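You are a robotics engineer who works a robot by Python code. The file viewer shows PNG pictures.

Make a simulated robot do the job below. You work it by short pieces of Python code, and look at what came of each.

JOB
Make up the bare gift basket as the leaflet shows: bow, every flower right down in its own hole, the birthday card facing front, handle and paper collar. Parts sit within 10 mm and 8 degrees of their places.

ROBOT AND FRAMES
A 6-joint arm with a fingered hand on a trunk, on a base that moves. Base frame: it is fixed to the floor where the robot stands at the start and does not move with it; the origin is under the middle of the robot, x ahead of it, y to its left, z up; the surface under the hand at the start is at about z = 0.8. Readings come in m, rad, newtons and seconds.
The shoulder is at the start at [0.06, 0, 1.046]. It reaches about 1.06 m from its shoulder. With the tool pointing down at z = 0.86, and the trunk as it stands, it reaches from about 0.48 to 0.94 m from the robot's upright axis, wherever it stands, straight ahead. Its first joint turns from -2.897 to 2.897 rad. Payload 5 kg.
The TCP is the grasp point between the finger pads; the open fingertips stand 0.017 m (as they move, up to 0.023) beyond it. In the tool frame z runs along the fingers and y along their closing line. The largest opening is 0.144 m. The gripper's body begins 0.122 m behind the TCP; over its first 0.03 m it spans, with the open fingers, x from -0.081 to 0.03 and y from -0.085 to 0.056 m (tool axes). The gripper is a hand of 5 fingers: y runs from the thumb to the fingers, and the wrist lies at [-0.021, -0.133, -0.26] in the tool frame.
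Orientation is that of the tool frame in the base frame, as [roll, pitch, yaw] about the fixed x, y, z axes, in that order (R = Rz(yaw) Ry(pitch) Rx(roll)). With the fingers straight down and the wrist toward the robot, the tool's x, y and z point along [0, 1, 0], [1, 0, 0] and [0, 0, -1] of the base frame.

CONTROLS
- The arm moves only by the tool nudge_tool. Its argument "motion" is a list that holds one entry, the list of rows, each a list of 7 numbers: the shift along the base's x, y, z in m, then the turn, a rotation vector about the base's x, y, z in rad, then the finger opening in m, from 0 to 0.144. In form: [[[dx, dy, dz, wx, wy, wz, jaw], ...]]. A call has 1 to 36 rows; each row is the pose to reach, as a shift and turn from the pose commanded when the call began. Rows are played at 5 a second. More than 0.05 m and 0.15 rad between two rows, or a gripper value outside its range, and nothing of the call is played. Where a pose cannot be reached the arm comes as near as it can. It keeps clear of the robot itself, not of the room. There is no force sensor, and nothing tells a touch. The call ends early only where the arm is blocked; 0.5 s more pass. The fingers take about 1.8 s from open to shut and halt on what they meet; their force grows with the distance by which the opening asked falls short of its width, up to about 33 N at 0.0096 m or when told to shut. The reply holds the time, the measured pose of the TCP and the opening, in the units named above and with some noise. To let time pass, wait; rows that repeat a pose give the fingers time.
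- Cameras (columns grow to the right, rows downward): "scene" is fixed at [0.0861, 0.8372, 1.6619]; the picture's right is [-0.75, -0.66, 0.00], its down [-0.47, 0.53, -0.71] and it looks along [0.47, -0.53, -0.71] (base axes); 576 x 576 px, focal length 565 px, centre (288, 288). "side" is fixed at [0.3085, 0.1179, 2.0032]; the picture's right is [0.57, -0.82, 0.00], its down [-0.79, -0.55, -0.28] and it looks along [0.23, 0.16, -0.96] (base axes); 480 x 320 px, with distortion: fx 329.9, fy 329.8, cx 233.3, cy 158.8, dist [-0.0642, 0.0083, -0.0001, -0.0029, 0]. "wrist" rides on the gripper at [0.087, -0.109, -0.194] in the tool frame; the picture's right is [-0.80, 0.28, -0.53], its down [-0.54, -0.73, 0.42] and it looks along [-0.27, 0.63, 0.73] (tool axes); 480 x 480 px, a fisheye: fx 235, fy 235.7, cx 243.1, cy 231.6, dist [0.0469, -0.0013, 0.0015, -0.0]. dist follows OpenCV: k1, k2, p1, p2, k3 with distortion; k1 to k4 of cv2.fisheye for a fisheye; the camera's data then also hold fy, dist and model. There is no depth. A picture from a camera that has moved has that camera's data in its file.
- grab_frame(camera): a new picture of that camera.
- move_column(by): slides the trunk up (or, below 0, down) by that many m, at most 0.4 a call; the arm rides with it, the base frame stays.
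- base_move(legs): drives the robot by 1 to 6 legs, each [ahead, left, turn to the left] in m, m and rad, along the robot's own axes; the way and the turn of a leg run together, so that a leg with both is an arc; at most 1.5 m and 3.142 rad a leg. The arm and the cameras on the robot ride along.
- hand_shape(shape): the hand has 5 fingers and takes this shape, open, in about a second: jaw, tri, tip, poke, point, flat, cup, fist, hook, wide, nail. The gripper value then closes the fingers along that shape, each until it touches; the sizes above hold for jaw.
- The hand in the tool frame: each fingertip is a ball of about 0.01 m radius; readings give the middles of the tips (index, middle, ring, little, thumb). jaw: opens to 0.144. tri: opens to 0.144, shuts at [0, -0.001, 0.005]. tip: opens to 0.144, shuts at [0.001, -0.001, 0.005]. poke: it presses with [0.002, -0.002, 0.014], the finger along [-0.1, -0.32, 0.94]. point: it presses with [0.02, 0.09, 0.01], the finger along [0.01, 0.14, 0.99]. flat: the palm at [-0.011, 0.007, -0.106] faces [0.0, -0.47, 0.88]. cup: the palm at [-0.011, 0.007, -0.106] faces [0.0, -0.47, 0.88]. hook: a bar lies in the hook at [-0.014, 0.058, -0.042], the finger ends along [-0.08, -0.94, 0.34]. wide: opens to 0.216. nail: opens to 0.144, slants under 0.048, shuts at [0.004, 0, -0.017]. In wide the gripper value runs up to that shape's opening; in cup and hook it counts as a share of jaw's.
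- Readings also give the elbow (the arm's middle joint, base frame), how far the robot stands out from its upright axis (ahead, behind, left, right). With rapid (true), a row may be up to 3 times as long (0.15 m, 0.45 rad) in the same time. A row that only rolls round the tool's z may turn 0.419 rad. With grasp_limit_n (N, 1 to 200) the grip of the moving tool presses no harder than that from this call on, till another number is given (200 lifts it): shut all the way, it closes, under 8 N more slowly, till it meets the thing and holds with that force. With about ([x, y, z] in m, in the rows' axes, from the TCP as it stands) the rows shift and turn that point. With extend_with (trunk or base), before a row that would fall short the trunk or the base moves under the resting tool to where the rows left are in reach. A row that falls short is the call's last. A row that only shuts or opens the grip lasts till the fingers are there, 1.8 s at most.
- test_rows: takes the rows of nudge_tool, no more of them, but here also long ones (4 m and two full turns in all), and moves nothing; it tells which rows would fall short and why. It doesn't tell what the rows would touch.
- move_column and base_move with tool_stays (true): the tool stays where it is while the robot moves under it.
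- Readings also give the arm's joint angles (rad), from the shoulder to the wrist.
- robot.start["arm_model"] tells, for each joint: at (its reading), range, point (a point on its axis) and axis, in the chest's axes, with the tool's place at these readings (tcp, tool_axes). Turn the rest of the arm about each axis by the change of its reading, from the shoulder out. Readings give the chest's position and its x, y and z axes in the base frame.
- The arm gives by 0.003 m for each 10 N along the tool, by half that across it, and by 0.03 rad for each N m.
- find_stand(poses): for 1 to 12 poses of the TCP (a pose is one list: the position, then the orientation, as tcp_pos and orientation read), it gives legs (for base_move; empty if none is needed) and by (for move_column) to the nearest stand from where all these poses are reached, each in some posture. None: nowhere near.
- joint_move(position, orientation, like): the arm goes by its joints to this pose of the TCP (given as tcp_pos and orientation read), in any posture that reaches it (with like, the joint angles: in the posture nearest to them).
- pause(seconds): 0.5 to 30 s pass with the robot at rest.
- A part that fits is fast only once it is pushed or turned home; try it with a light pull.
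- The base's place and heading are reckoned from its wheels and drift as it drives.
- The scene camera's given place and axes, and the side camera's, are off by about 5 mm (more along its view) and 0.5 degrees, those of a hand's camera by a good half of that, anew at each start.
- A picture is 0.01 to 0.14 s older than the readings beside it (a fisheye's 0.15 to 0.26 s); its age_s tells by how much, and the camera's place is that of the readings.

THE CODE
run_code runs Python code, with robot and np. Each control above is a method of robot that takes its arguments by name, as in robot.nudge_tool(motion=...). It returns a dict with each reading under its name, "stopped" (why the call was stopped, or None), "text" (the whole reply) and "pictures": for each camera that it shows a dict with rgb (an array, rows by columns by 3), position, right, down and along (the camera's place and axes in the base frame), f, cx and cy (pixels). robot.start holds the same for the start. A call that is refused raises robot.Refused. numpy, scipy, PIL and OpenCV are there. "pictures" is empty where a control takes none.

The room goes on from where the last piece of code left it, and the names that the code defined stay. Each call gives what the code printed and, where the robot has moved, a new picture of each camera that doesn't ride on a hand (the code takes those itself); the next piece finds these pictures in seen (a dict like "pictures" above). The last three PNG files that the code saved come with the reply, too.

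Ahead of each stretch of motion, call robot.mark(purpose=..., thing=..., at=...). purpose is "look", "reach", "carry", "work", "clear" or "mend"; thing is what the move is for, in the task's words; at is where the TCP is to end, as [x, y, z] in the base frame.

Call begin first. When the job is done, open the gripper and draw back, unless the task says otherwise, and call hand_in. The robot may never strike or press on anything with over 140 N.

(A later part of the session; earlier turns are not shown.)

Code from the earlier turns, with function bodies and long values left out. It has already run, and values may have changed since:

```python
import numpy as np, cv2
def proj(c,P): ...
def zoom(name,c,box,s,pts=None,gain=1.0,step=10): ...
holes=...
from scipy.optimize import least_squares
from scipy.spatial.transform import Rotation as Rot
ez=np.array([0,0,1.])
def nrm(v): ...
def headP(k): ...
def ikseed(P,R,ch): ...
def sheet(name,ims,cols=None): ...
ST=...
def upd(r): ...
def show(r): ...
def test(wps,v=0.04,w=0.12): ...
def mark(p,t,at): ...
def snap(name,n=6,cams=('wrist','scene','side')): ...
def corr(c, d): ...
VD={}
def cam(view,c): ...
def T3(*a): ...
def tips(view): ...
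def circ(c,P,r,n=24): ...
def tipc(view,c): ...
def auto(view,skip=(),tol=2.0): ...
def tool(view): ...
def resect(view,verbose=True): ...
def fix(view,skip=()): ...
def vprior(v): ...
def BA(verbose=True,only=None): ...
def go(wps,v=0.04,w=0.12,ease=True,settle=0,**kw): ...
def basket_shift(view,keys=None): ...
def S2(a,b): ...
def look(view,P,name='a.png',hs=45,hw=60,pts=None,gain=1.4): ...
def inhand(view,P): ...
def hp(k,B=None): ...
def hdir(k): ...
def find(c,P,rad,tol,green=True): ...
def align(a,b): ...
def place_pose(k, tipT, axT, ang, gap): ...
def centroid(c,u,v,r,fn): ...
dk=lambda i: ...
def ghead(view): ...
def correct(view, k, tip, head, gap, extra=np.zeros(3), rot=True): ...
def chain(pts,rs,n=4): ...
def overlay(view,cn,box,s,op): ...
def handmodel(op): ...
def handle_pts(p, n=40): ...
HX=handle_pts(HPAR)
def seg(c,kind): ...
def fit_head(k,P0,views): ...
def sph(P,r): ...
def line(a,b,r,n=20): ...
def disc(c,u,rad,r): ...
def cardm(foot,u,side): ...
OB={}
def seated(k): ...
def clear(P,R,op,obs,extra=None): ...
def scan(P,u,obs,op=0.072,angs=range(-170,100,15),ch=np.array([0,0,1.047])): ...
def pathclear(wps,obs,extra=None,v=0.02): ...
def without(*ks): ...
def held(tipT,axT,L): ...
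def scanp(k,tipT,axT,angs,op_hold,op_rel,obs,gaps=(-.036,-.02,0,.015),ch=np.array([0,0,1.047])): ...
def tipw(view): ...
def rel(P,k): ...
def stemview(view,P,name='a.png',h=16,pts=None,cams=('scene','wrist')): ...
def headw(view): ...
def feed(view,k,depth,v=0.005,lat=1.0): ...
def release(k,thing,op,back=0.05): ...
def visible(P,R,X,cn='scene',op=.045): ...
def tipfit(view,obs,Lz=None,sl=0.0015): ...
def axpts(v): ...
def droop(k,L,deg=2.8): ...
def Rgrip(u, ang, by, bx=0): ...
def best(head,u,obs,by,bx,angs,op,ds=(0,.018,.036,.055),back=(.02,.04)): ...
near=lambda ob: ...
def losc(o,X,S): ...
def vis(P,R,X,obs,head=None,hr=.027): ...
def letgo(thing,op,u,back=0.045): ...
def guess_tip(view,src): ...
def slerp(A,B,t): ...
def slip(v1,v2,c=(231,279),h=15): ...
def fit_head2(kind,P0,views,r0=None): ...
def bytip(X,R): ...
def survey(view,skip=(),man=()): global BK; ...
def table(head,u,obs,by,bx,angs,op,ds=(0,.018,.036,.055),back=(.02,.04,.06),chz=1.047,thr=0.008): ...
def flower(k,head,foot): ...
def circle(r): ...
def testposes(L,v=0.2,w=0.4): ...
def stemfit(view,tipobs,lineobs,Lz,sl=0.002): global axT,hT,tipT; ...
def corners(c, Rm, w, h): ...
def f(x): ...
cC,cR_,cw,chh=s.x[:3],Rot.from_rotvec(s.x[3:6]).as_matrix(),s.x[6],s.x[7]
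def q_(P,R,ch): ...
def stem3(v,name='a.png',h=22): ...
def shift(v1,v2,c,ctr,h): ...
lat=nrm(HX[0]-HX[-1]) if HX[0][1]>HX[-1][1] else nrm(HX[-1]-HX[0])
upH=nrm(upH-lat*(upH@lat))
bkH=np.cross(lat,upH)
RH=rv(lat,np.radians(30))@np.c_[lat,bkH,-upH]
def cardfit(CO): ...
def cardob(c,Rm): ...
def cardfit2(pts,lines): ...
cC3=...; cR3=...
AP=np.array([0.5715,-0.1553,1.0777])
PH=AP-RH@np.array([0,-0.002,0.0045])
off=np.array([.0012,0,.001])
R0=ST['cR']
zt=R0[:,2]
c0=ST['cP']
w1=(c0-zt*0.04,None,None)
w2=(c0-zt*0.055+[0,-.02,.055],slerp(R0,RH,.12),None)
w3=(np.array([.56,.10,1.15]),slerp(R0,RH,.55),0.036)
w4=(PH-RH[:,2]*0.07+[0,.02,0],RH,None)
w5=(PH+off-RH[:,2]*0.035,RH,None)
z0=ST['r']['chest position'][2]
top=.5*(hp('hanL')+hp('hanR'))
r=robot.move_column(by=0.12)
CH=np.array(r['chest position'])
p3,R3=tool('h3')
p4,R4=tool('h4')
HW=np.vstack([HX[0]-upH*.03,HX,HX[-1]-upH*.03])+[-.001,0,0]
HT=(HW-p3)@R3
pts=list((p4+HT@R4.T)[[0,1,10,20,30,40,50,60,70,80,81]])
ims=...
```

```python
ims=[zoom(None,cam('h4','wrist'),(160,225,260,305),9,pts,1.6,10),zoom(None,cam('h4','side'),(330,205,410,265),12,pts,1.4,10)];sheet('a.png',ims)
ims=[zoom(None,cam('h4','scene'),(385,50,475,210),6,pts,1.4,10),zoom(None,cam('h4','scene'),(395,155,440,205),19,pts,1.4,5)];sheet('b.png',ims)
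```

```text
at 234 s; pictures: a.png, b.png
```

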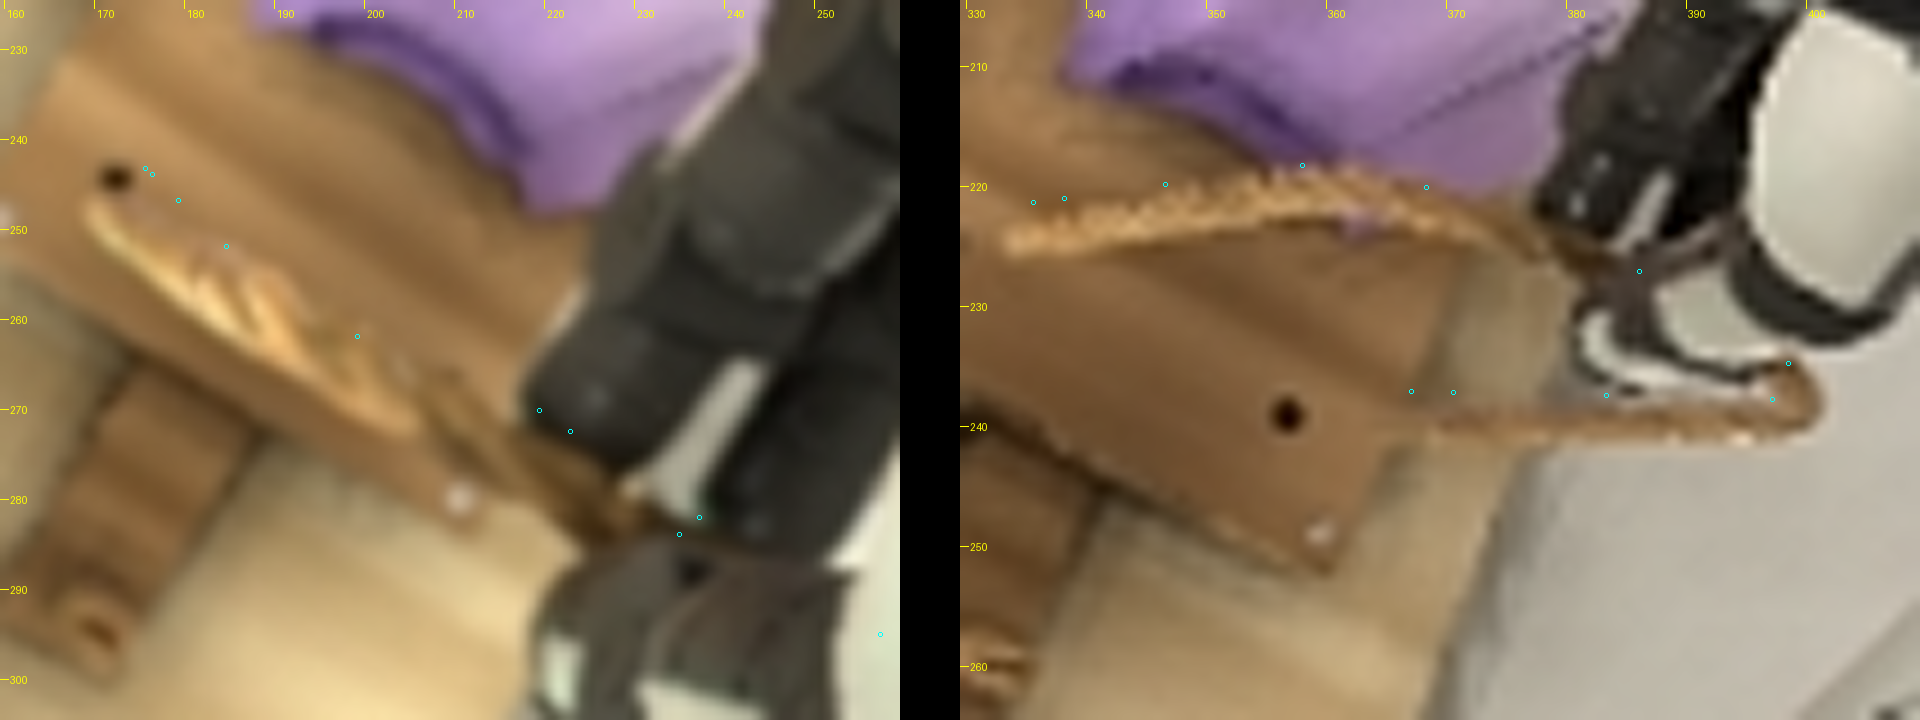

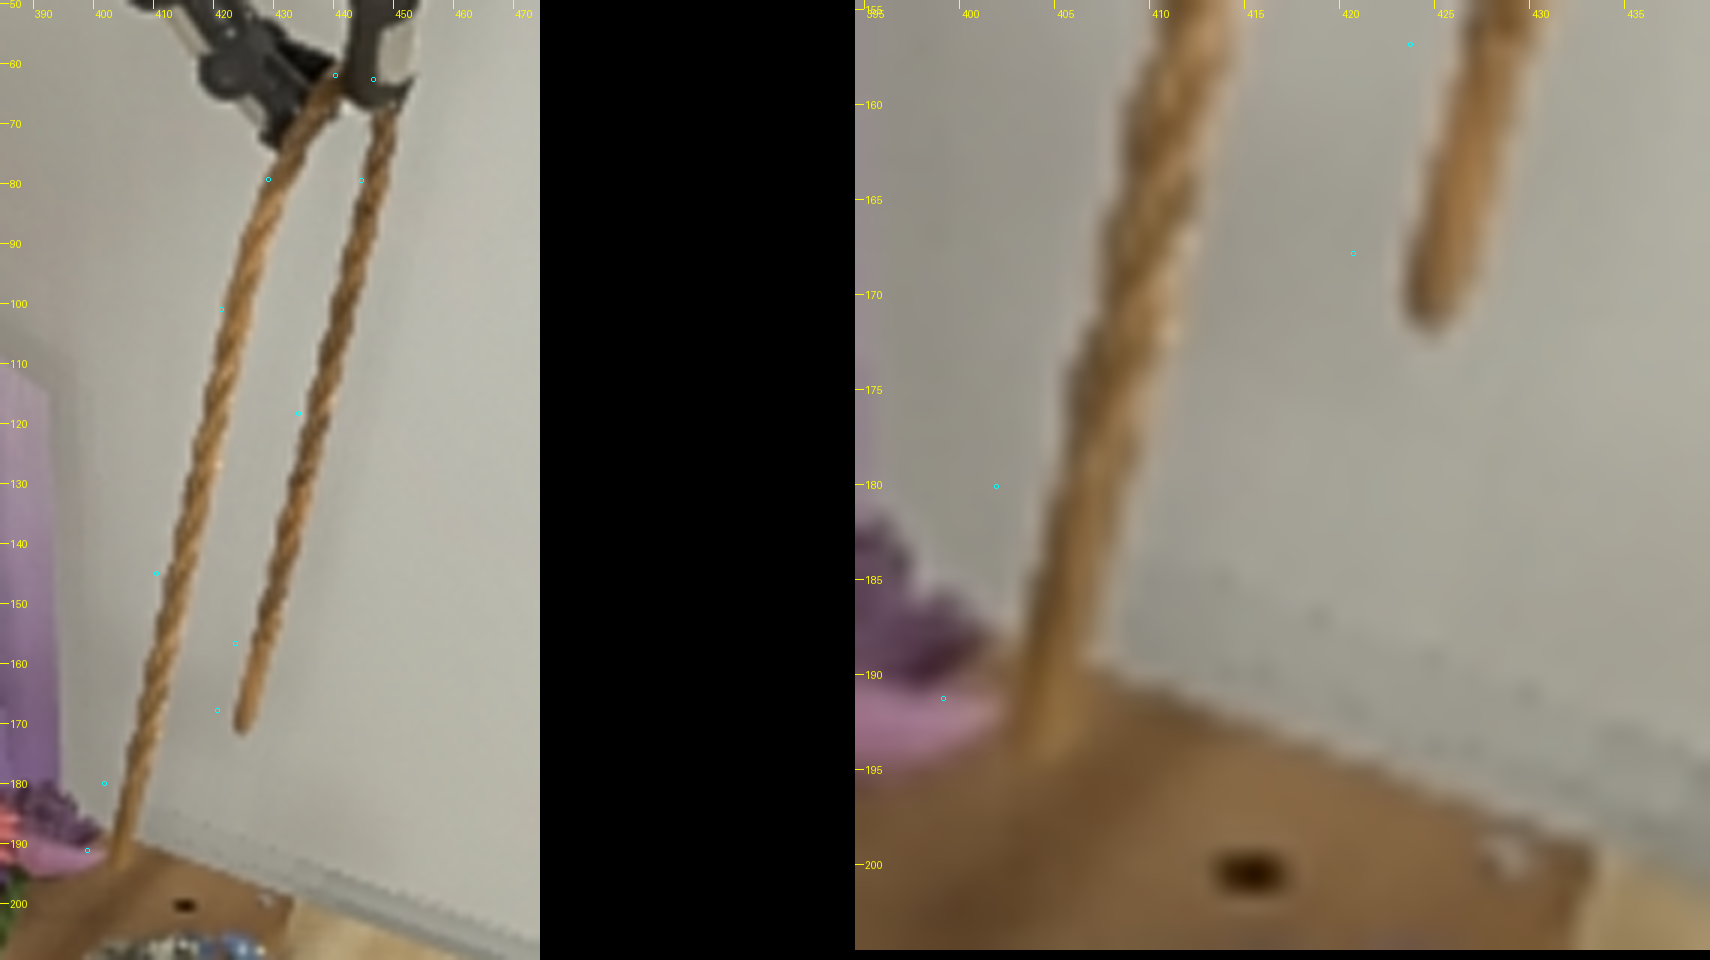

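```python
import time;time.sleep(1.5)
snap('h5',n=8);shift('h4','h5','scene',(425,166),8);shift('h4','h5','wrist',(180,255),10)
def hmodel(w,L,Ra=0.058):
    t=np.linspace(0,np.pi,41);arch=np.c_[0*t,w*np.cos(t),Ra*np.sin(t)-Ra];z=np.linspace(-L,-Ra,40)[:-1]
    return np.vstack([np.c_[0*z,0*z+w,z],arch,np.c_[0*z,0*z-w,z][::-1]])  # x back, y left, z up; left tip first
def rope_centres(view,c,Q,idx,half=6,thr=None):
    # centre of the rope across the predicted line, by colour difference to both sides
    from scipy.ndimage import map_coordinates
    C=cam(view,c);pl=proj(C,Q);out=[]
    for i in idx:
        t=nrm(pl[min(i+1,len(pl)-1)]-pl[max(i-1,0)]);n=np.array([-t[1],t[0]]);s=np.arange(-half,half+.01,.25)
        prof=np.mean([[map_coordinates(C['rgb'][...,ch],[pl[i][1]+s*n[1]+a*t[1],pl[i][0]+s*n[0]+a*t[0]],order=1) for ch in range(3)] for a in(-2,-1,0,1,2)],0).T
        q=(prof[:,0]-prof[:,2])/(prof.sum(1)+10);q=q-np.linspace(q[:3].mean(),q[-3:].mean(),len(s))
        if q.max()<0.08 or abs(prof[:3].mean()-prof[-3:].mean())>25: continue
        w_=np.clip(q-.3*q.max(),0,None);out.append(tuple(pl[i]+n*(w_@s/w_.sum())))
    return out
HP=dict(w=.0553,L=.275)
def hfit(view,tips,lines,x0,freeL=False,prior=(.0015,.05)):
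    p,R=tool(view)
    def pose(x): return p+R@x[:3],R@Rot.from_rotvec(x[3:6]).as_matrix()@RHT0
    def f(x):
        o,Rm=pose(x);Q=o+hmodel(x[7],x[6])@Rm.T;r_=[(x[:3]-x0[:3])/prior[0],(x[3:6]-x0[3:6])/prior[1],[(x[6]-HP['L'])/(.01 if freeL else .0003),(x[7]-HP['w'])/.0003]]
        for c,i,o_,sg in tips: r_.append((proj(cam(view,c),Q[0 if i=='L' else -1])-np.array(o_))/sg)
        for c,qs in lines.items():
            pl=proj(cam(view,c),Q)
            for q in qs:
                m=int(np.clip(np.argmin(np.linalg.norm(pl-q,axis=1)),0,len(pl)-2));t=nrm(pl[m+1]-pl[m]);d=np.array(q)-pl[m];r_.append([(t[0]*d[1]-t[1]*d[0])/.4])
        return np.concatenate(r_)
    s=least_squares(f,np.r_[x0[:6],HP['L'],HP['w']],x_scale=.001,loss='soft_l1');o,Rm=pose(s.x)
    print('x',s.x.round(4),'res',s.fun.round(1));return s.x
def hworld(view,x):
    p,R=tool(view);Rm=R@Rot.from_rotvec(x[3:6]).as_matrix()@RHT0;o=p+R@x[:3];return o+hmodel(x[7],x[6])@Rm.T,Rm
RHT0=R3.T@np.c_[bkH,lat,upH];x0=np.r_[R3.T@(AP-p3),0,0,0,.275,.0553]
tips=[('scene','L',(404.5,193.3),.4),('scene','R',(424.9,170.2),.3),('side','L',(334.3,224.3),.4),('wrist','L',(171.2,248.4),.6)]
x1=hfit('h5',tips,{},x0,True);Q,Rm=hworld('h5',x1)
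lines={'scene':rope_centres('h5','scene',Q,list(range(6,50,4))+list(range(84,116,4)),4),'side':[(380,240.0),(390,239.9),(340,223.6),(350,222.0)]}
xH=hfit('h5',tips,lines,x0,True);Q,Rm=hworld('h5',xH);print(Q[0],Q[-1],Rm,len(lines['scene']))
pts=list(Q[::4])+[Q[-1]]
ims=[zoom(None,cam('h5','wrist'),(160,225,260,305),7,pts,1.6,10),zoom(None,cam('h5','side'),(330,205,410,265),9,pts,1.4,10),zoom(None,cam('h5','scene'),(385,50,475,210),5,pts,1.4,10)];sheet('a.png',ims)
```

```text
scene (425, 166) shift px [0. 0.] 1.0
wrist (180, 255) shift px [0. 0.] 1.0
x [-0.0008 -0.0012  0.0033  0.0468 -0.0018 -0.0115  0.272   0.0552] res [-0.4 -0.1 -0.   0.9 -0.  -0.2 -0.3 -0.3 -0.5  0.3  0.2 -0.5 -2.   1.2  0.6 -0.5]
x [-0.0028 -0.004   0.004   0.036   0.0048 -0.0066  0.2734  0.0553] res [-1.7 -1.9  0.4  0.7  0.1 -0.1 -0.2 -0.1 -0.8 -0.   0.8 -0.1 -1.2  1.1  1.5 -0.6 -0.2  0.1 -0.2 -0.3  0.1  0.3 -0.2 -0.3  0.1  0.1 -0.2  0.1 -0.2 -0.1 -0.
 -0.1 -0.2  0.1  0.3 -0.5 -1.1  0.2  1.1]
[ 0.5714 -0.0998  0.9252] [ 0.5858 -0.2094  0.9243] [[ 0.9911 -0.1298 -0.0305]
 [ 0.1295  0.9915 -0.0123]
 [ 0.0318  0.0083  0.9995]] 19
at 234 s; pictures: none, as the robot has not moved
```

```python
OB.pop('handle',None)
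l_=hp('hanL')-hp('hanR');print(np.linalg.norm(l_),l_);l_[2]=0;l_=nrm(l_);b_=np.cross(l_,ez);RT=np.c_[b_,l_,ez];mid=.5*(hp('hanL')+hp('hanR'))
def hpose(x,tipmid,Rw):
    # tool pose that puts the middle between the leg ends at tipmid with the handle's axes Rw
    Rh_=Rot.from_rotvec(x[3:6]).as_matrix()@RHT0;R=Rw@Rh_.T;return np.array(tipmid)-R@(x[:3]+Rh_@[0,0,-x[6]]),R,None
def hheld(x):
    Rh_=Rot.from_rotvec(x[3:6]).as_matrix()@RHT0;Q=x[:3]+hmodel(x[7],x[6])@Rh_.T;return np.c_[Q,np.full(len(Q),.0047)]
W=lambda b,l,z:mid+b_*(b-.0315)+l_*l+[0,0,z-mid[2]]
wps=[hpose(xH,W(.045,-.165,.927),RT),hpose(xH,W(.072,-.10,.927),RT),hpose(xH,W(.073,-.015,.925),RT),hpose(xH,W(.055,0,.918),RT),hpose(xH,W(.0325,0,.898),RT)]
for a in('collar','rim','gerb','purL','purR','card'): pathclear(wps,{a:OB[a]},hheld(xH),v=.01)
t=test(wps,v=0.018,w=0.05)
```

```text
0.11076526829497434 [-0.0118  0.1101 -0.0005]
min clearance 0.0267 collar at 14 / 31 [ 0.6307 -0.0212  1.202 ]
min clearance 0.0084 rim at 29 / 31 [0.5922 0.0894 1.1794]
min clearance 0.014 gerb at 30 / 31 [0.585  0.0887 1.173 ]
min clearance 0.0208 purL at 30 / 31 [0.585  0.0887 1.173 ]
min clearance 0.0192 purR at 30 / 31 [0.585  0.0887 1.173 ]
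min clearance 0.0232 card at 30 / 31 [0.585  0.0887 1.173 ]
18 every row is in reach
fingertips at the last pose, as now bent (base frame): [[0.588, 0.103, 1.163], [0.592, 0.077, 1.163], [0.624, 0.058, 1.259], [0.628, 0.041, 1.266], [0.568, 0.088, 1.177]]
at 234 s; pictures: scene, side
```

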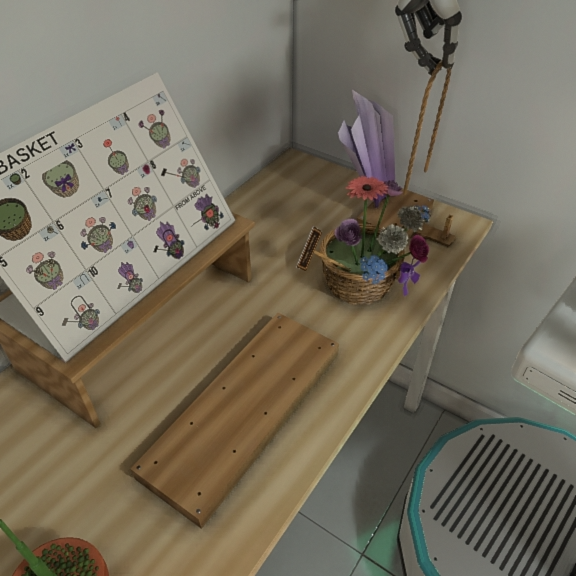

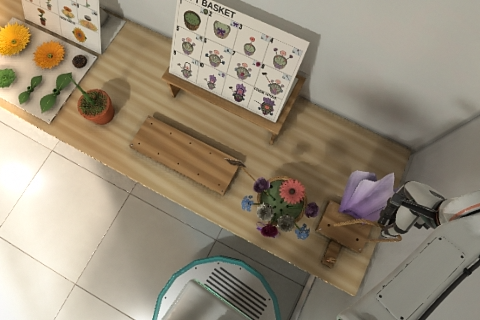

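```python
wps[3]=hpose(xH,W(.052,0,.921),RT)
go(wps,v=0.018,w=0.05,settle=2)
snap('h6',n=8);shift('h5','h6','wrist',(205,268),8);survey('h6')
def hview(v,x,name='a.png'):
    Q,Rm=hworld(v,x);pts=list(Q[::5])+[Q[-1]]+[hp(a) for a in holes]
    ims=[zoom(None,cam(v,'wrist'),(155,225,240,300),10,pts,1.6,5),zoom(None,cam(v,'side'),(255,168,320,218),15,pts,1.5,5)];sheet(name,ims)
    ims=[zoom(None,cam(v,'scene'),(318,100,408,280),5,pts,1.5,10),zoom(None,cam(v,'scene'),(320,215,380,275),15,pts,1.6,5)];sheet('b.png',ims)
    for a in('hanL','hanR','colL','colR','gerb','purL','purR'): print(a,*[proj(cam(v,c),hp(a)).round(1) for c in('wrist','side','scene')])
    for i,a in((0,'hanL'),(-1,'hanR')): print('tip',a,*[proj(cam(v,c),Q[i]).round(1) for c in('wrist','side','scene')],((Q[i]-hp(a))@RT*1000).round(1))
hview('h6',xH)
```

```text
t 238.8 stop None tcp [0.5833 0.0894 1.1738] dP [-1.7442  0.7319  0.7819] dR [-0.4029  4.271  -1.4913] open 0.0044 q [-0.131, 0.244, 0.0, 1.463, -0.459, 1.522, -0.41] ch 1.1506
wrist (205, 268) shift px [0.5   0.625] 0.57
survey h6 {'wrist': ['colL'], 'scene': [], 'side': []} VD [-0.1 -0.  -0.   0.1 -0.2  0. ] basket mm [3.1 0.4] deg -0.9 rms px 0.01
hanL [171.2 247.4] [270.4 186.2] [334.6 265.2]
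hanR [213.2 272.7] [299.2 201.3] [362.1 236.3]
colL [190.  243.8] [282.1 183.3] [331.  251.3]
colR [208.  255.1] [294.6 189.8] [343.1 239.1]
gerb [185.2 272.8] [280.7 201.9] [362.1 256.4]
purL [174.8 268.2] [273.7 199.2] [357.1 263.7]
purR [194.1 279.5] [286.8 206.1] [369.4 250.3]
tip hanL [172.1 248.1] [271.3 185. ] [335.5 256.6] [-0.2 -0.7 22.7]
tip hanR [215.7 274.4] [300.6 200.3] [363.3 228. ] [-0.3 -0.5 22.4]
at 239 s; pictures: scene, side, a.png, b.png
```

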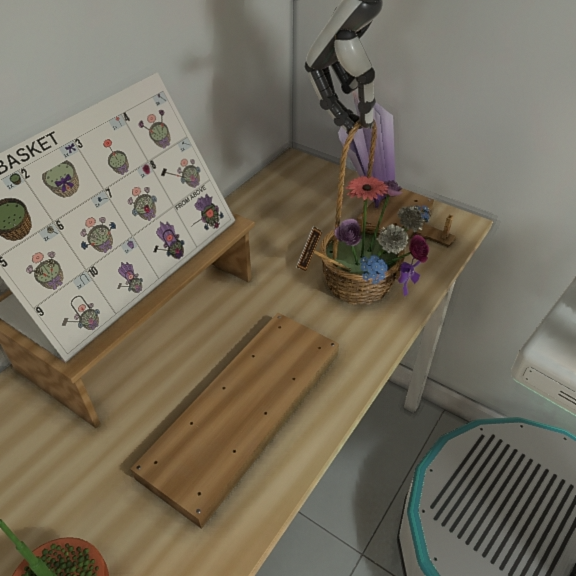

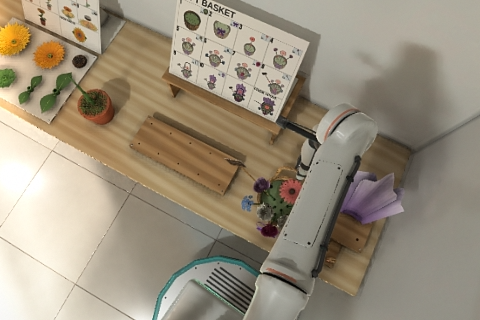

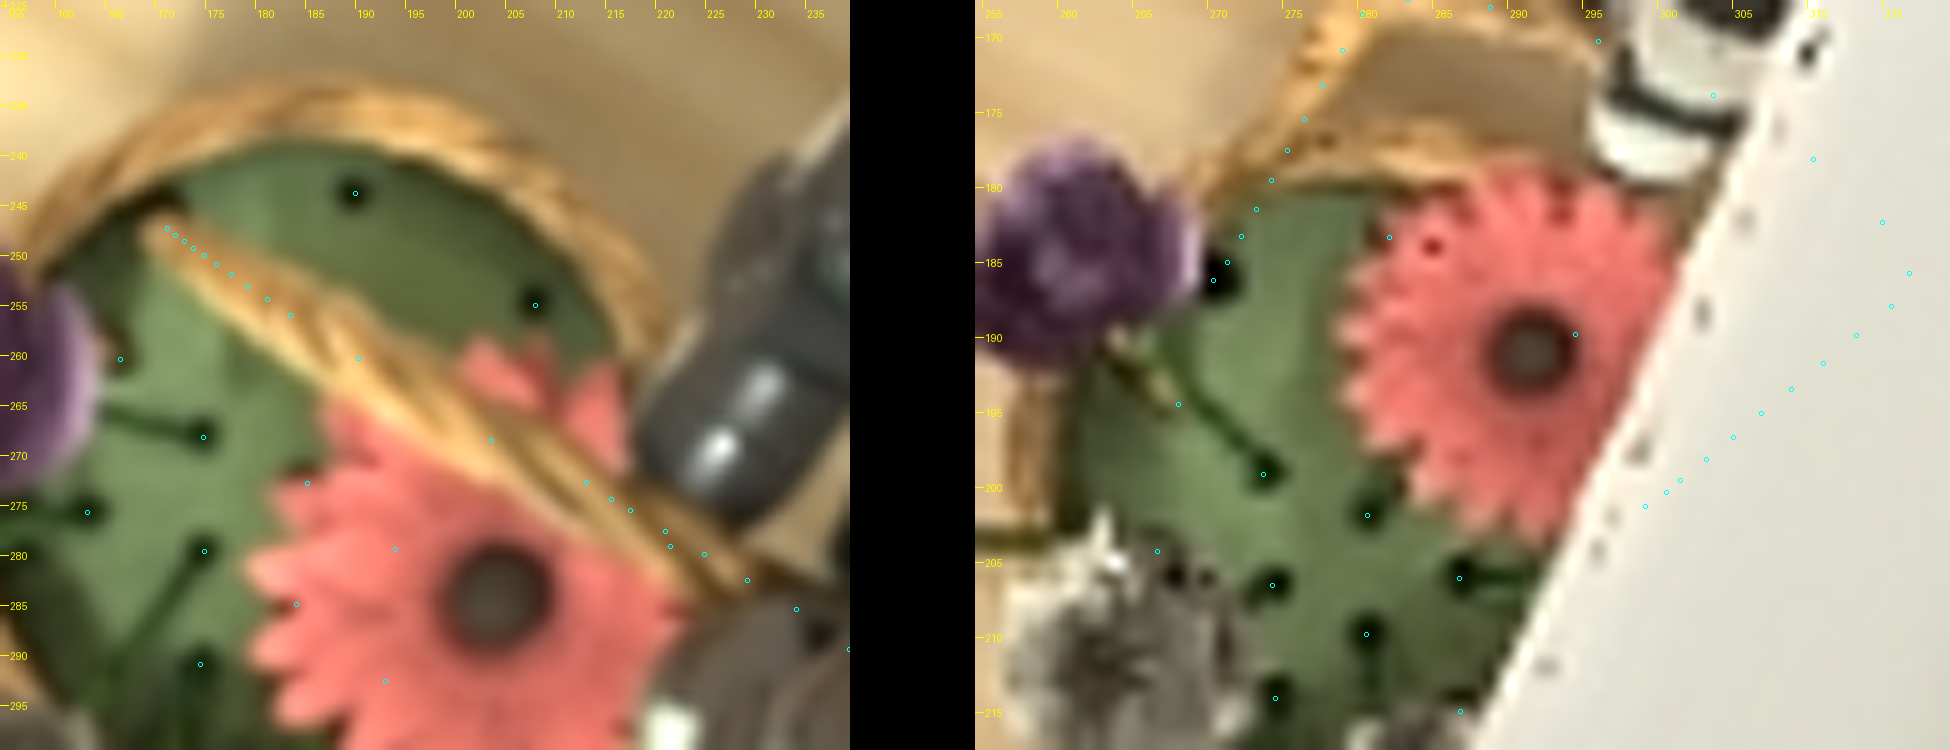

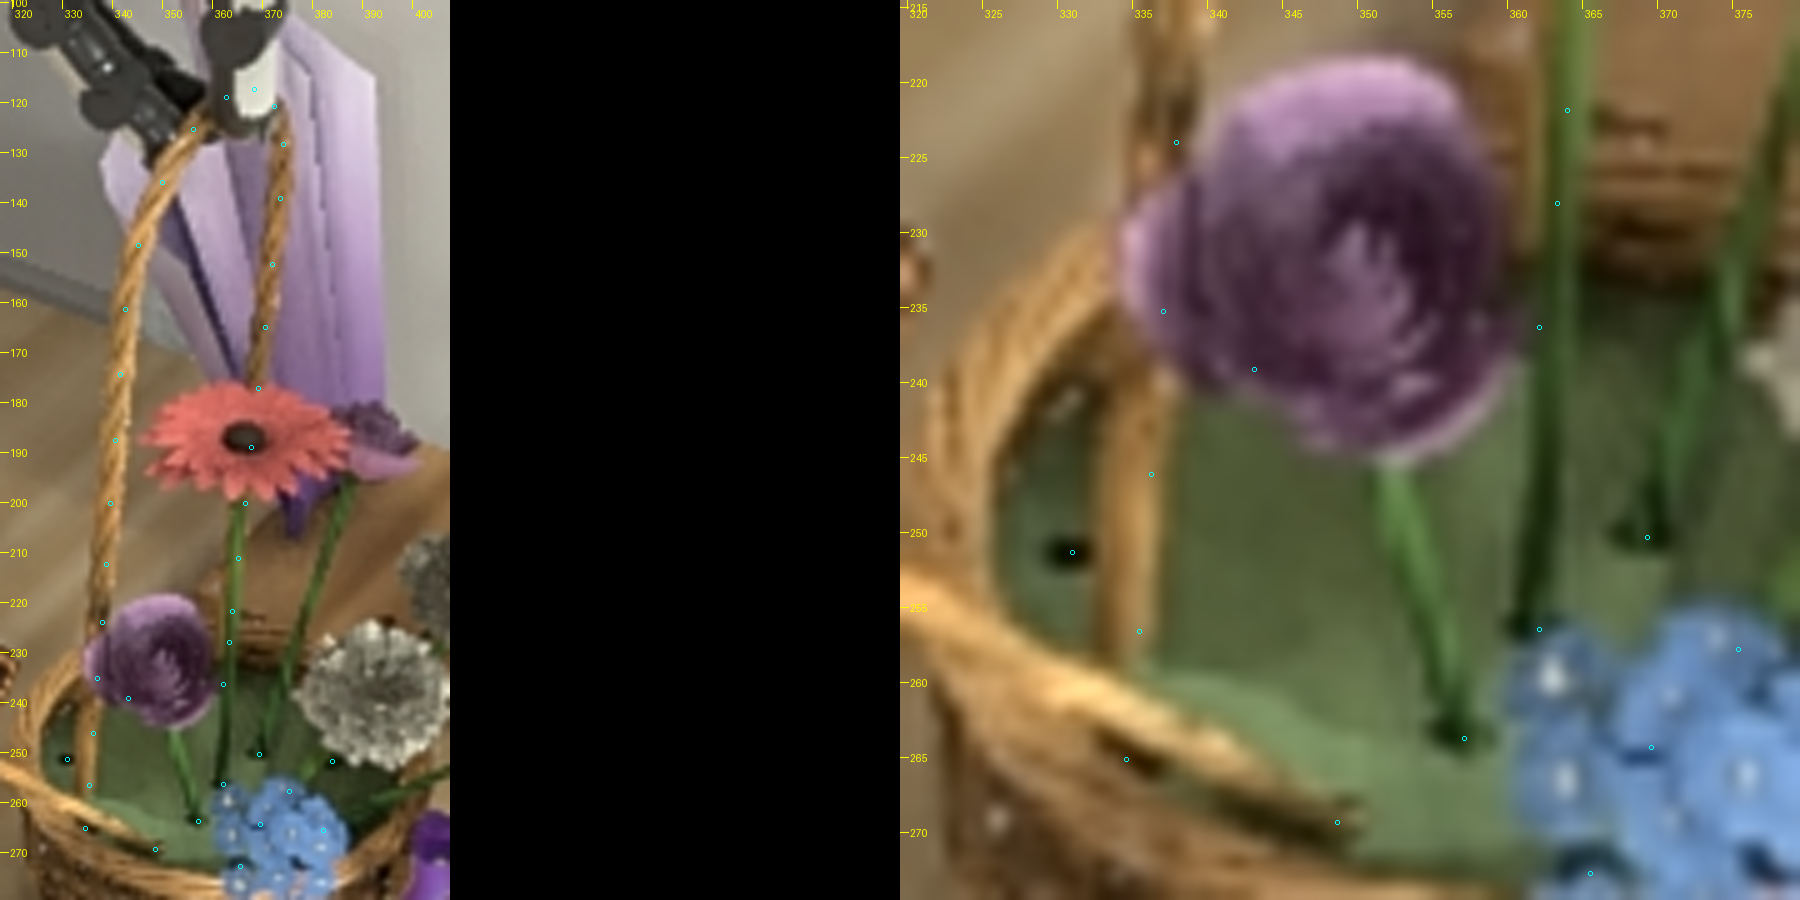

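```python
from scipy.ndimage import map_coordinates
def centres2(view,c,Q,idx,half,feat):
    C=cam(view,c);pl=proj(C,Q);out=[];F=feat(C['rgb'])
    for i in idx:
        t=nrm(pl[min(i+1,len(pl)-1)]-pl[max(i-1,0)]);n=np.array([-t[1],t[0]]);s=np.arange(-half,half+.01,.1)
        q=np.mean([map_coordinates(F,[pl[i][1]+s*n[1]+a*t[1],pl[i][0]+s*n[0]+a*t[0]],order=1) for a in(-1.5,0,1.5)],0)
        m=np.argmax(np.convolve(q,np.ones(15)/15,'same')*(abs(s)<half*.6));pk=q[max(m-7,0):m+8].mean();a_,b__=q[:5].mean(),q[-5:].mean()
        if pk-max(a_,b__)<.04: continue
        L=m
        while L>0 and q[L]>(pk+a_)/2: L-=1
        R_=m
        while R_<len(s)-1 and q[R_]>(pk+b__)/2: R_+=1
        out.append(tuple(pl[i]+n*(s[L]+s[R_])/2))
    return out
fRB=lambda i:(i[...,0]-i[...,2])/(i.sum(2)+10);fRG=lambda i:(i[...,0]-i[...,1])/(i.sum(2)+10);fGB=lambda i:(i[...,1]-i[...,2])/(i.sum(2)+10)
man=[('wrist','colL',(189.7,243.8)),('wrist','colR',(207.8,254.7)),('wrist','purL',(174.7,268.0)),('wrist','carL',(174.8,279.5)),('wrist','bluL',(163.3,275.6)),('scene','colL',(330.7,251.3)),('side','hanL',(270.6,186.1)),('side','purL',(273.8,199.0)),('side','carL',(274.3,206.3)),('side','carR',(280.6,209.6)),('side','gerb',(280.8,201.7)),('side','purR',(286.9,205.8))]
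survey('h6',skip=('hanL','hanR'),man=man)
Q,Rm=hworld('h6',xH)
lines={'scene':centres2('h6','scene',Q,[2,4,6],4.5,fRG)+centres2('h6','scene',Q,range(18,46,3),5,fRB)+centres2('h6','scene',Q,range(74,92,3),4.5,fGB),'wrist':centres2('h6','wrist',Q,[10,20,30,35,40],8,fRG)}
print({c:np.round(v,1).tolist() for c,v in lines.items()})
HP['L']=.2734
tips=[('scene','L',(334.4,257.3),.5),('wrist','L',(170.9,247.7),.4)]
x6=hfit('h6',tips,lines,xH,False,prior=(.002,.02));hview('h6',x6)
```

```text
survey h6 {'wrist': ['colL', 'colR', 'purL', 'carL', 'bluL'], 'scene': ['colL'], 'side': ['hanL', 'purL', 'carL', 'carR', 'gerb', 'purR']} VD [ 0.2 -0.1 -0.1  0.3  0.5  0.3] basket mm [3.8 0.6] deg -0.7 rms px 0.08
{'scene': [[334.7, 252.1], [335.0, 247.9], [335.4, 243.7], [337.4, 216.7], [337.9, 209.6], [338.6, 202.3], [339.1, 194.9], [339.8, 187.3], [340.3, 179.5], [341.3, 171.6], [342.3, 163.4], [343.4, 156.2], [345.1, 148.4], [373.9, 126.3], [373.7, 132.0], [373.2, 139.0], [372.3, 146.9], [371.3, 154.6], [370.7, 162.2]], 'wrist': [[173.7, 249.5], [176.1, 251.1], [179.3, 253.1], [181.3, 254.3], [183.8, 255.8]]}
x [-0.0022 -0.0037  0.0045  0.0352  0.0151 -0.009   0.2734  0.0553] res [ 0.3  0.1  0.3 -0.   0.5 -0.1 -0.   0.1 -0.1 -0.1 -0.3 -1.6 -0.2 -0.2 -0.1 -0.5 -0.7 -0.5 -0.7 -0.4 -0.8  0.2  0.9  1.1  0.4 -0.6  0.5  0.2  0.1  0.1 -0.5
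  0.8  0.6  0.2 -0.2 -0.5]
hanL [171.  247.2] [270.4 186. ] [334.3 265.1]
hanR [213.  272.5] [299.2 201. ] [361.8 236.2]
colL [189.8 243.6] [282.1 183.1] [330.7 251.3]
colR [207.8 254.8] [294.6 189.6] [342.8 239. ]
gerb [185.1 272.6] [280.7 201.7] [361.8 256.3]
purL [174.7 268. ] [273.8 199. ] [356.8 263.7]
purR [194.  279.3] [286.9 205.9] [369.  250.2]
tip hanL [170.8 247.1] [270.6 184.4] [334.3 257.3] [ 0.1  2.2 22.9]
tip hanR [214.3 273.6] [299.8 199.9] [362.4 229. ] [-0.6  2.3 21.5]
at 239 s; pictures: a.png, b.png
```

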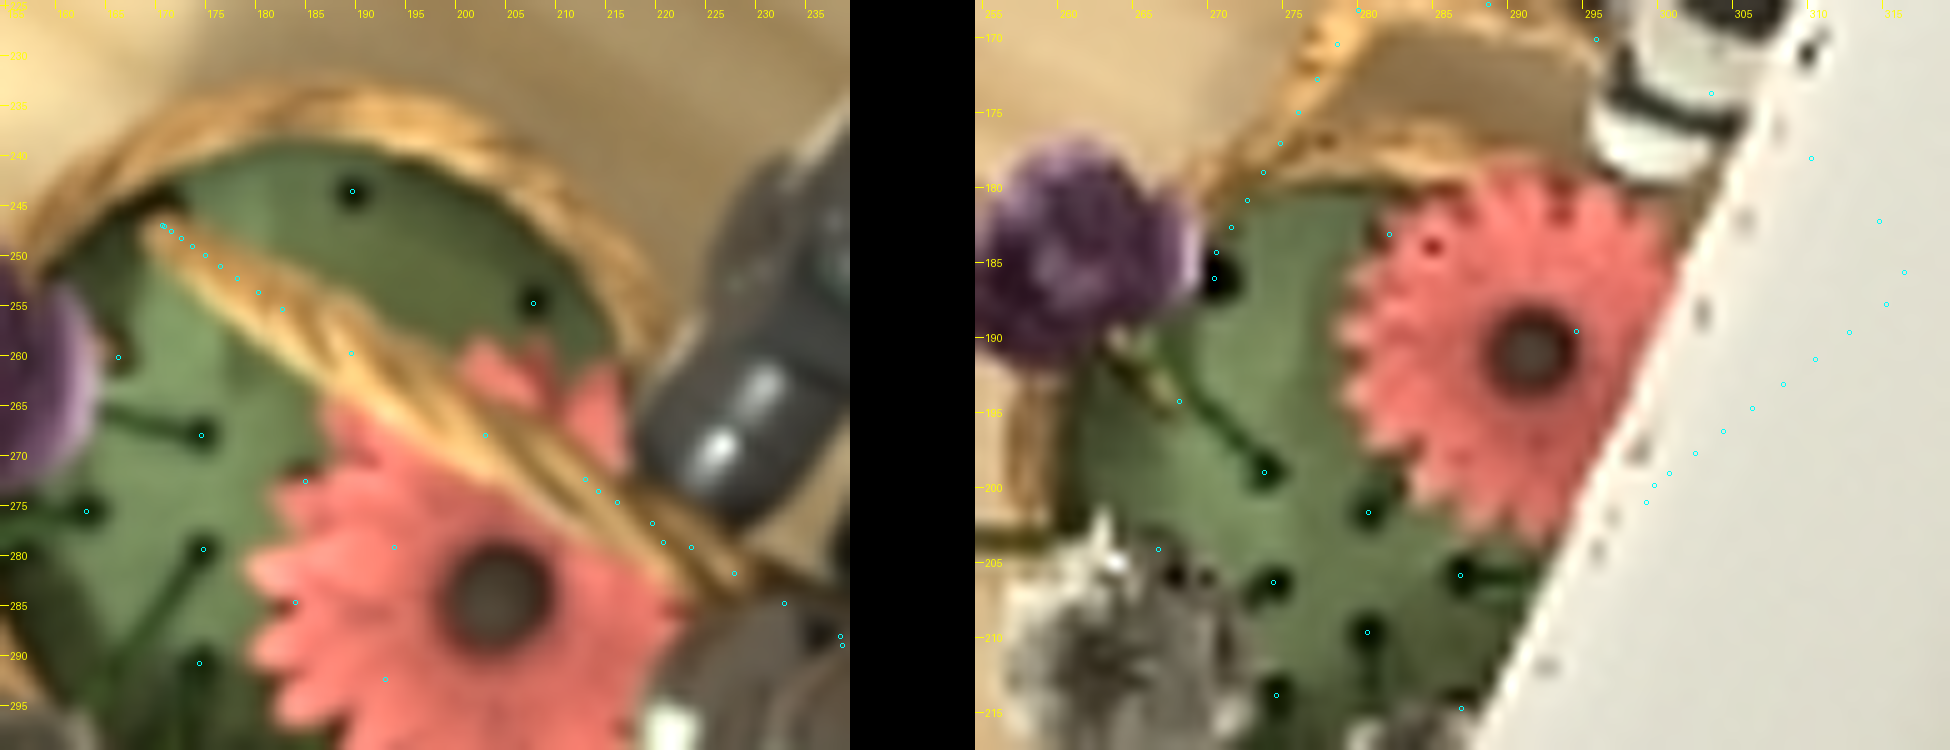

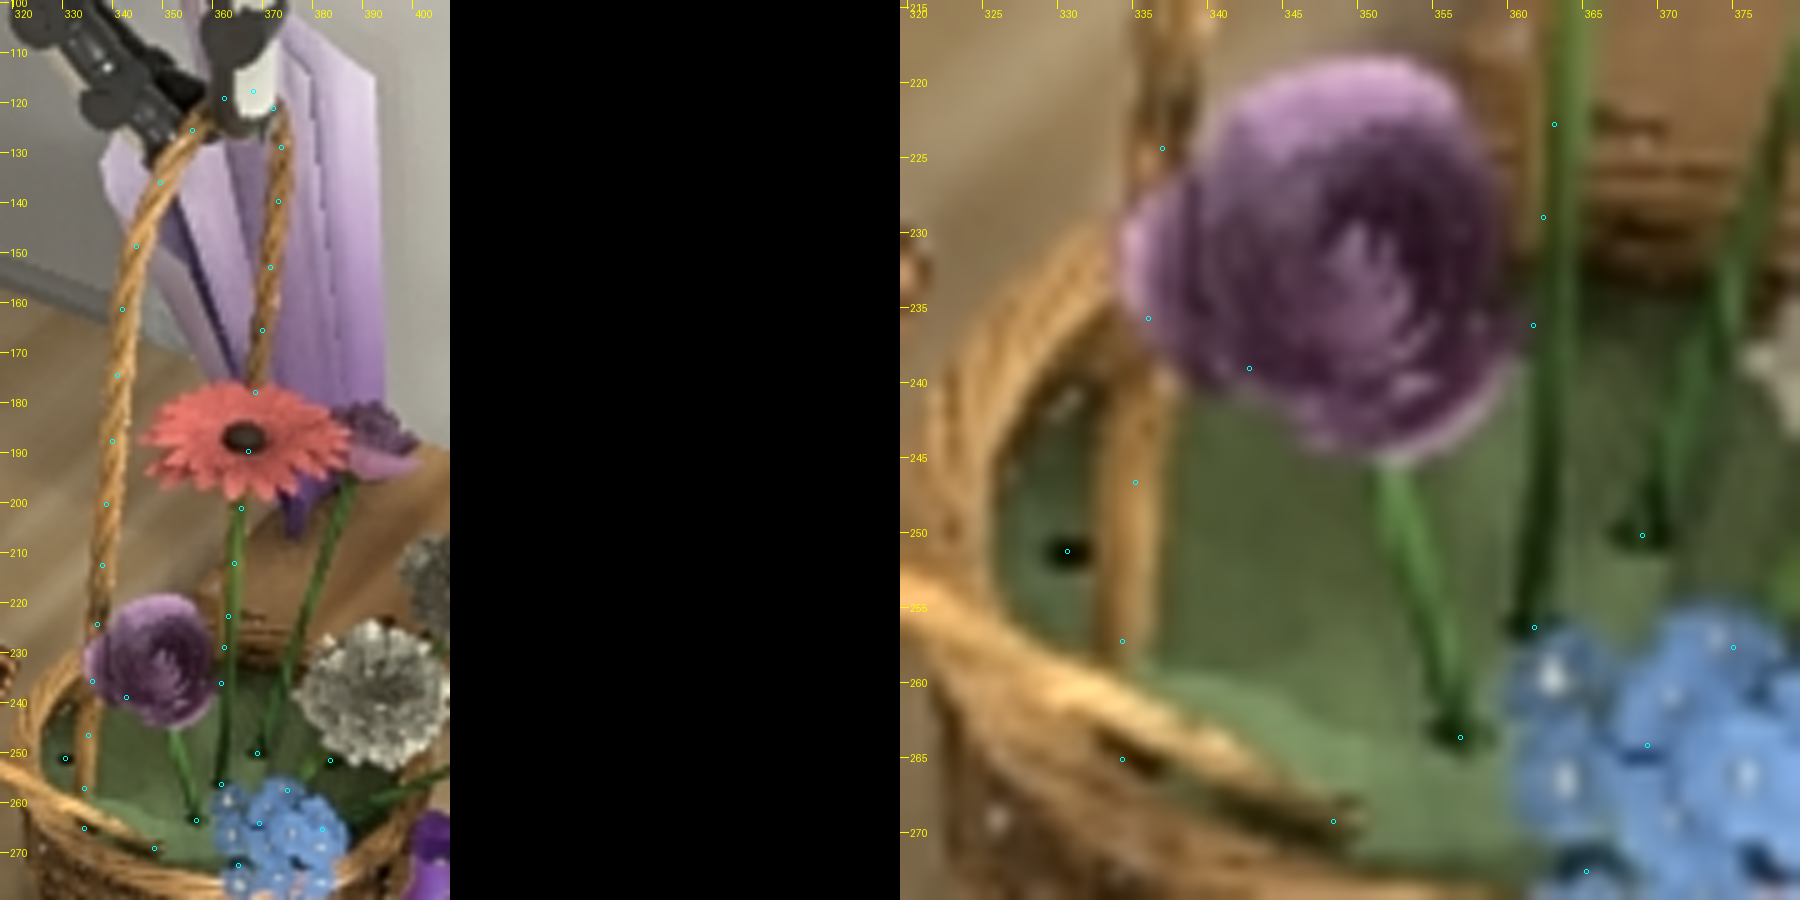

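```python
def hcorrect(view,x,h,extra=np.zeros(3)):
    l_=hp('hanL')-hp('hanR');l_[2]=0;l_=nrm(l_);RT=np.c_[np.cross(l_,ez),l_,ez];mid=.5*(hp('hanL')+hp('hanR'))
    Q,Rm=hworld(view,x);p,R=tool(view);dR=RT@Rm.T;tm=.5*(Q[0]+Q[-1]);pn=mid+[0,0,h]+extra+dR@(p-tm)
    print('turn deg',np.degrees(Rot.from_matrix(dR).as_rotvec()).round(2),'shift',((pn-p)*1000).round(1));return ST['cP']+(pn-p),dR@ST['cR'],None
go([hcorrect('h6',x6,0.007,-l_*.0003)],v=0.006,settle=2)
snap('h7',n=8);shift('h6','h7','wrist',(205,268),8);VD['h7']=VD['h6'];hview('h7',x6)
```

```text
turn deg [-0.46 -0.11  0.38] shift [ -0.1  -0.2 -15.2]
t 240.5 stop None tcp [0.5831 0.0889 1.158 ] dP [-1.8858  0.4482  0.1925] dR [-1.8845  1.2251 -7.1161] open 0.0004 q [-0.136, 0.244, 0.0, 1.499, -0.45, 1.471, -0.386] ch 1.1506
wrist (205, 268) shift px [1.   2.25] 0.71
hanL [170.4 246.8] [270.4 186. ] [334.3 265.1]
hanR [213.6 273. ] [299.2 201. ] [361.8 236.2]
colL [189.8 243.2] [282.1 183.1] [330.7 251.3]
colR [208.3 254.8] [294.6 189.6] [342.8 239. ]
gerb [184.9 273.1] [280.7 201.7] [361.8 256.3]
purL [174.2 268.4] [273.8 199. ] [356.8 263.7]
purR [194.  279.9] [286.9 205.9] [369.  250.2]
tip hanL [170.8 247.1] [270.7 185.7] [334.6 262.5] [ 0.  -0.3  6.9]
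tip hanR [214.3 273.6] [299.6 200.9] [362.3 233.9] [-0.4 -0.2  6.6]
at 240 s; pictures: scene, side, a.png, b.png
```

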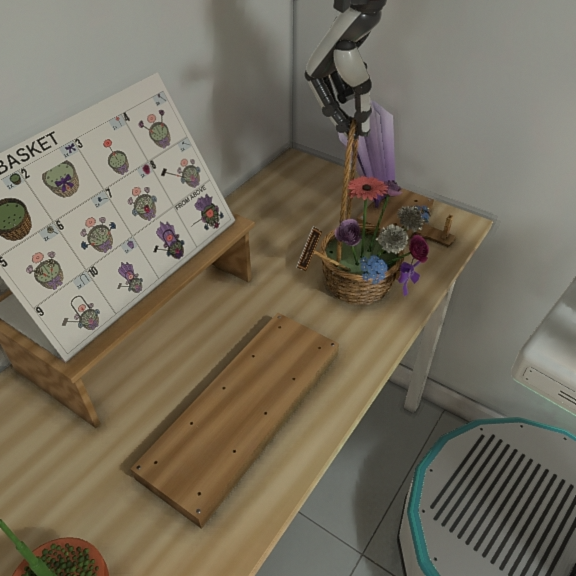

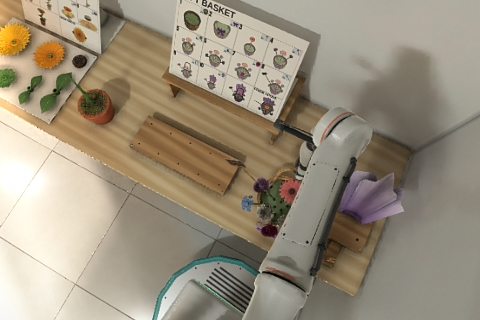

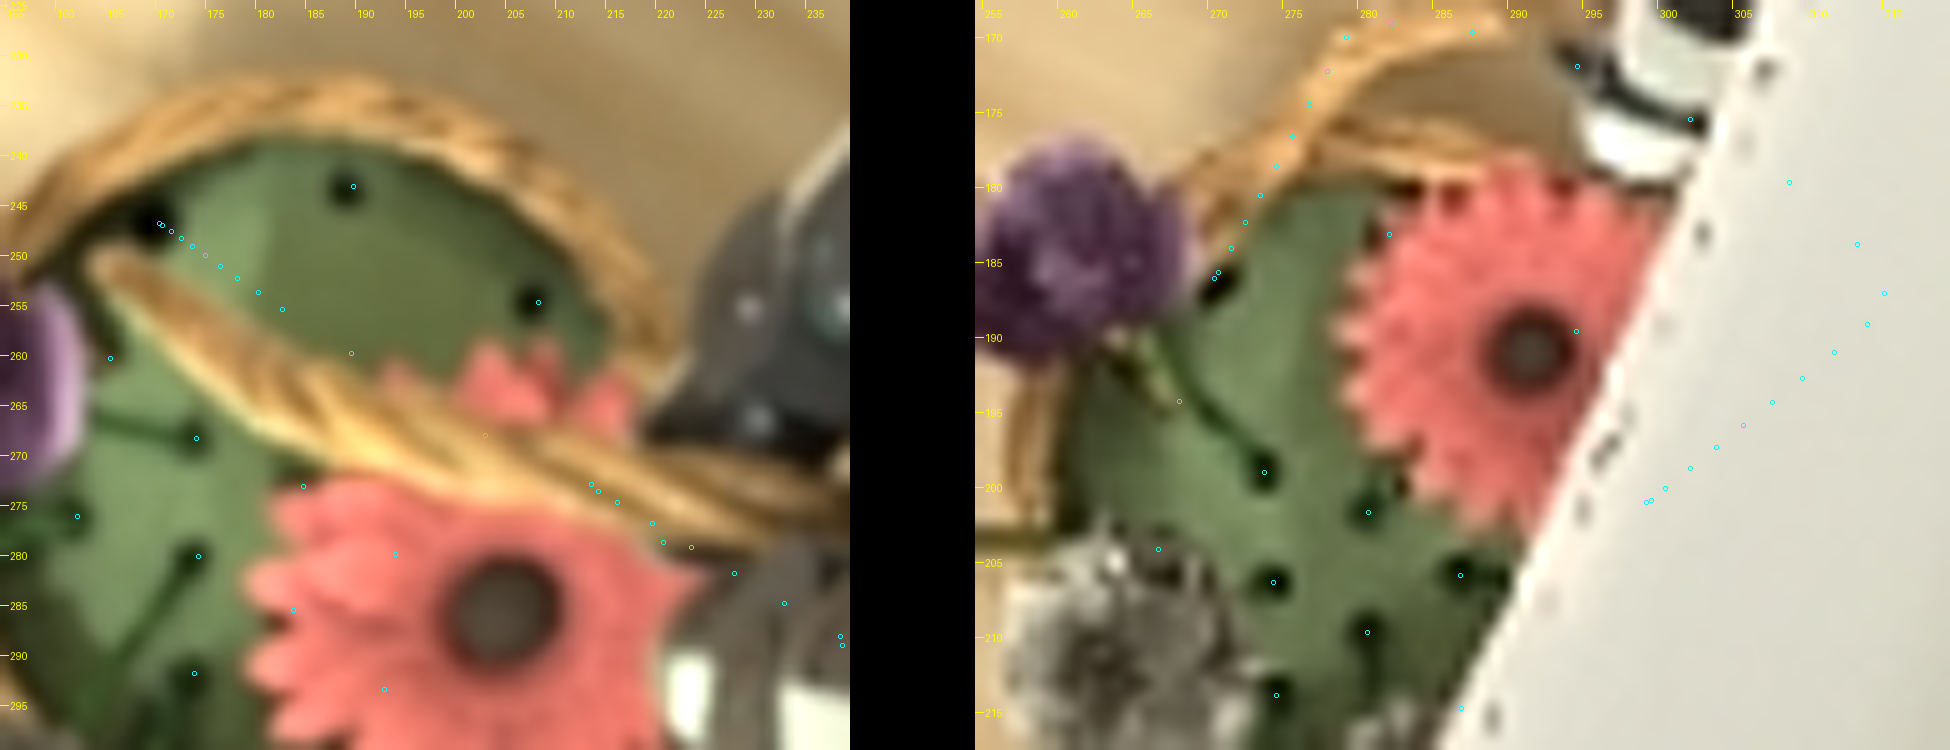

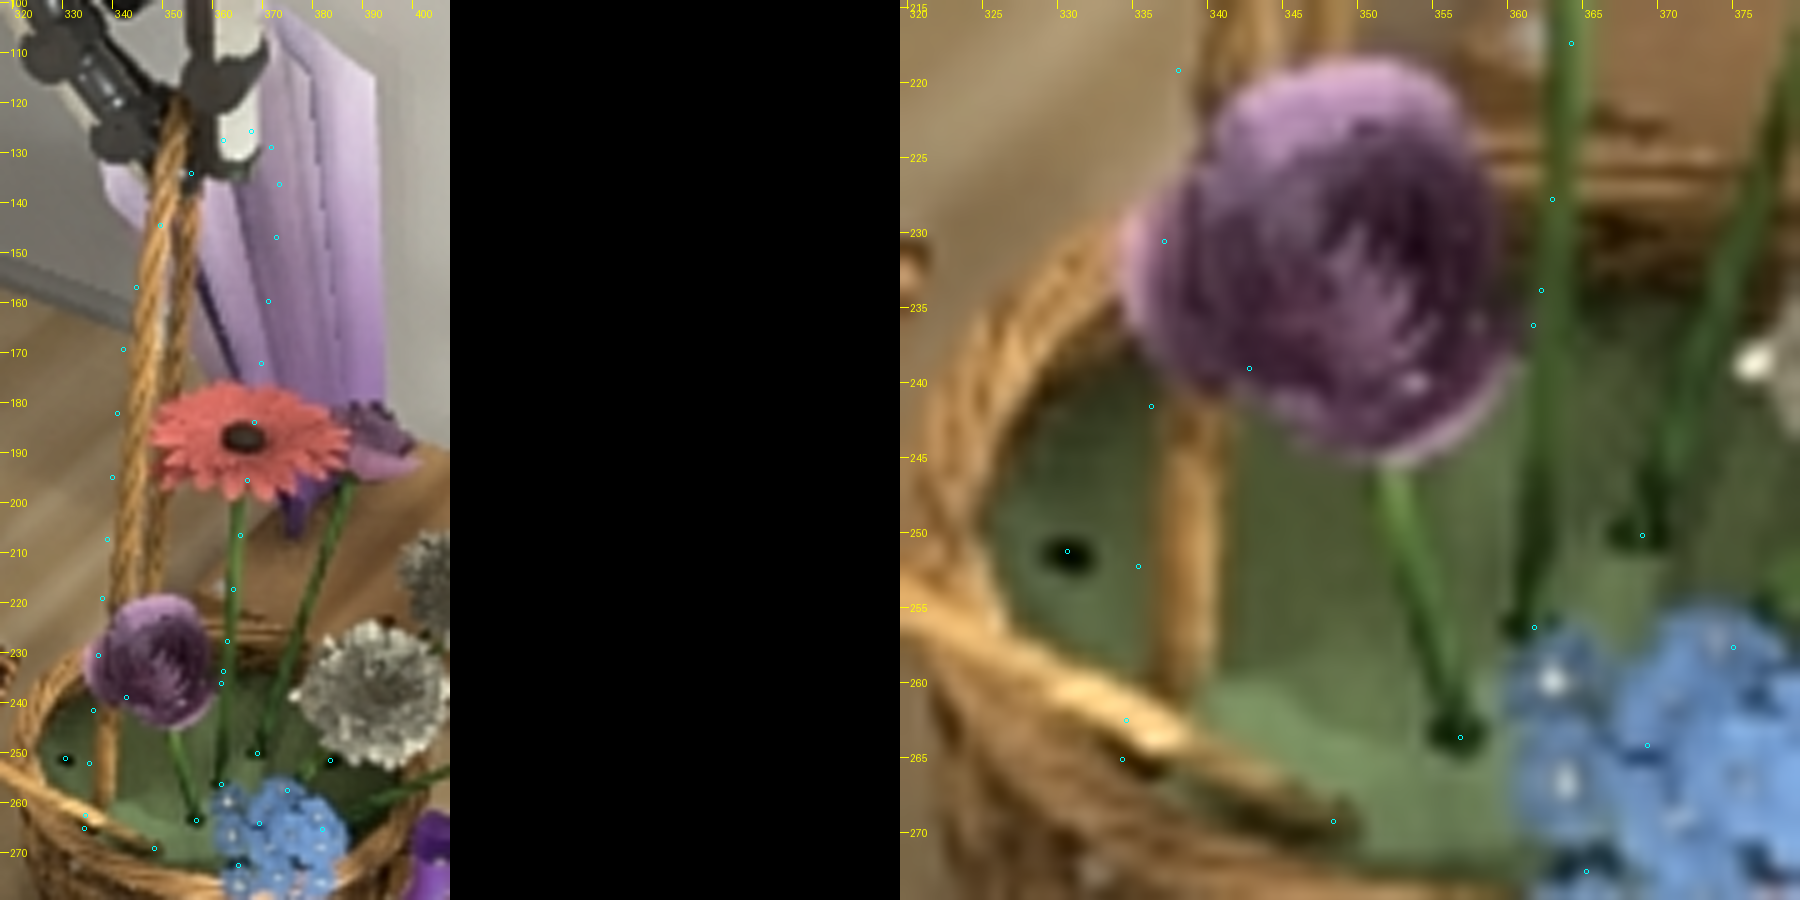

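```python
snap('h8',n=8);print(ST['r']['fingertips'])
zoom('a.png',cam('h8','wrist'),(140,200,320,340),9,None,1.5,10)
ims=[zoom(None,cam('h8','scene'),(315,80,405,280),6,None,1.5,10),zoom(None,cam('h6','scene'),(315,80,405,280),6,None,1.5,10),zoom(None,cam('h8','side'),(255,150,325,220),11,None,1.5,10)];sheet('b.png',ims)
shift('h6','h8','scene',(365,290),12);shift('h7','h8','scene',(345,180),8)
```

```text
[[0.0115, 0.0058, 0.0062], [-0.0126, 0.0047, 0.0047], [-0.0354, -0.0093, -0.079], [-0.0509, -0.0121, -0.0885], [0.0002, -0.0092, 0.004]]
scene (365, 290) shift px [0. 0.] 0.9
scene (345, 180) shift px [0. 0.] 1.0
at 240 s; pictures: a.png
```

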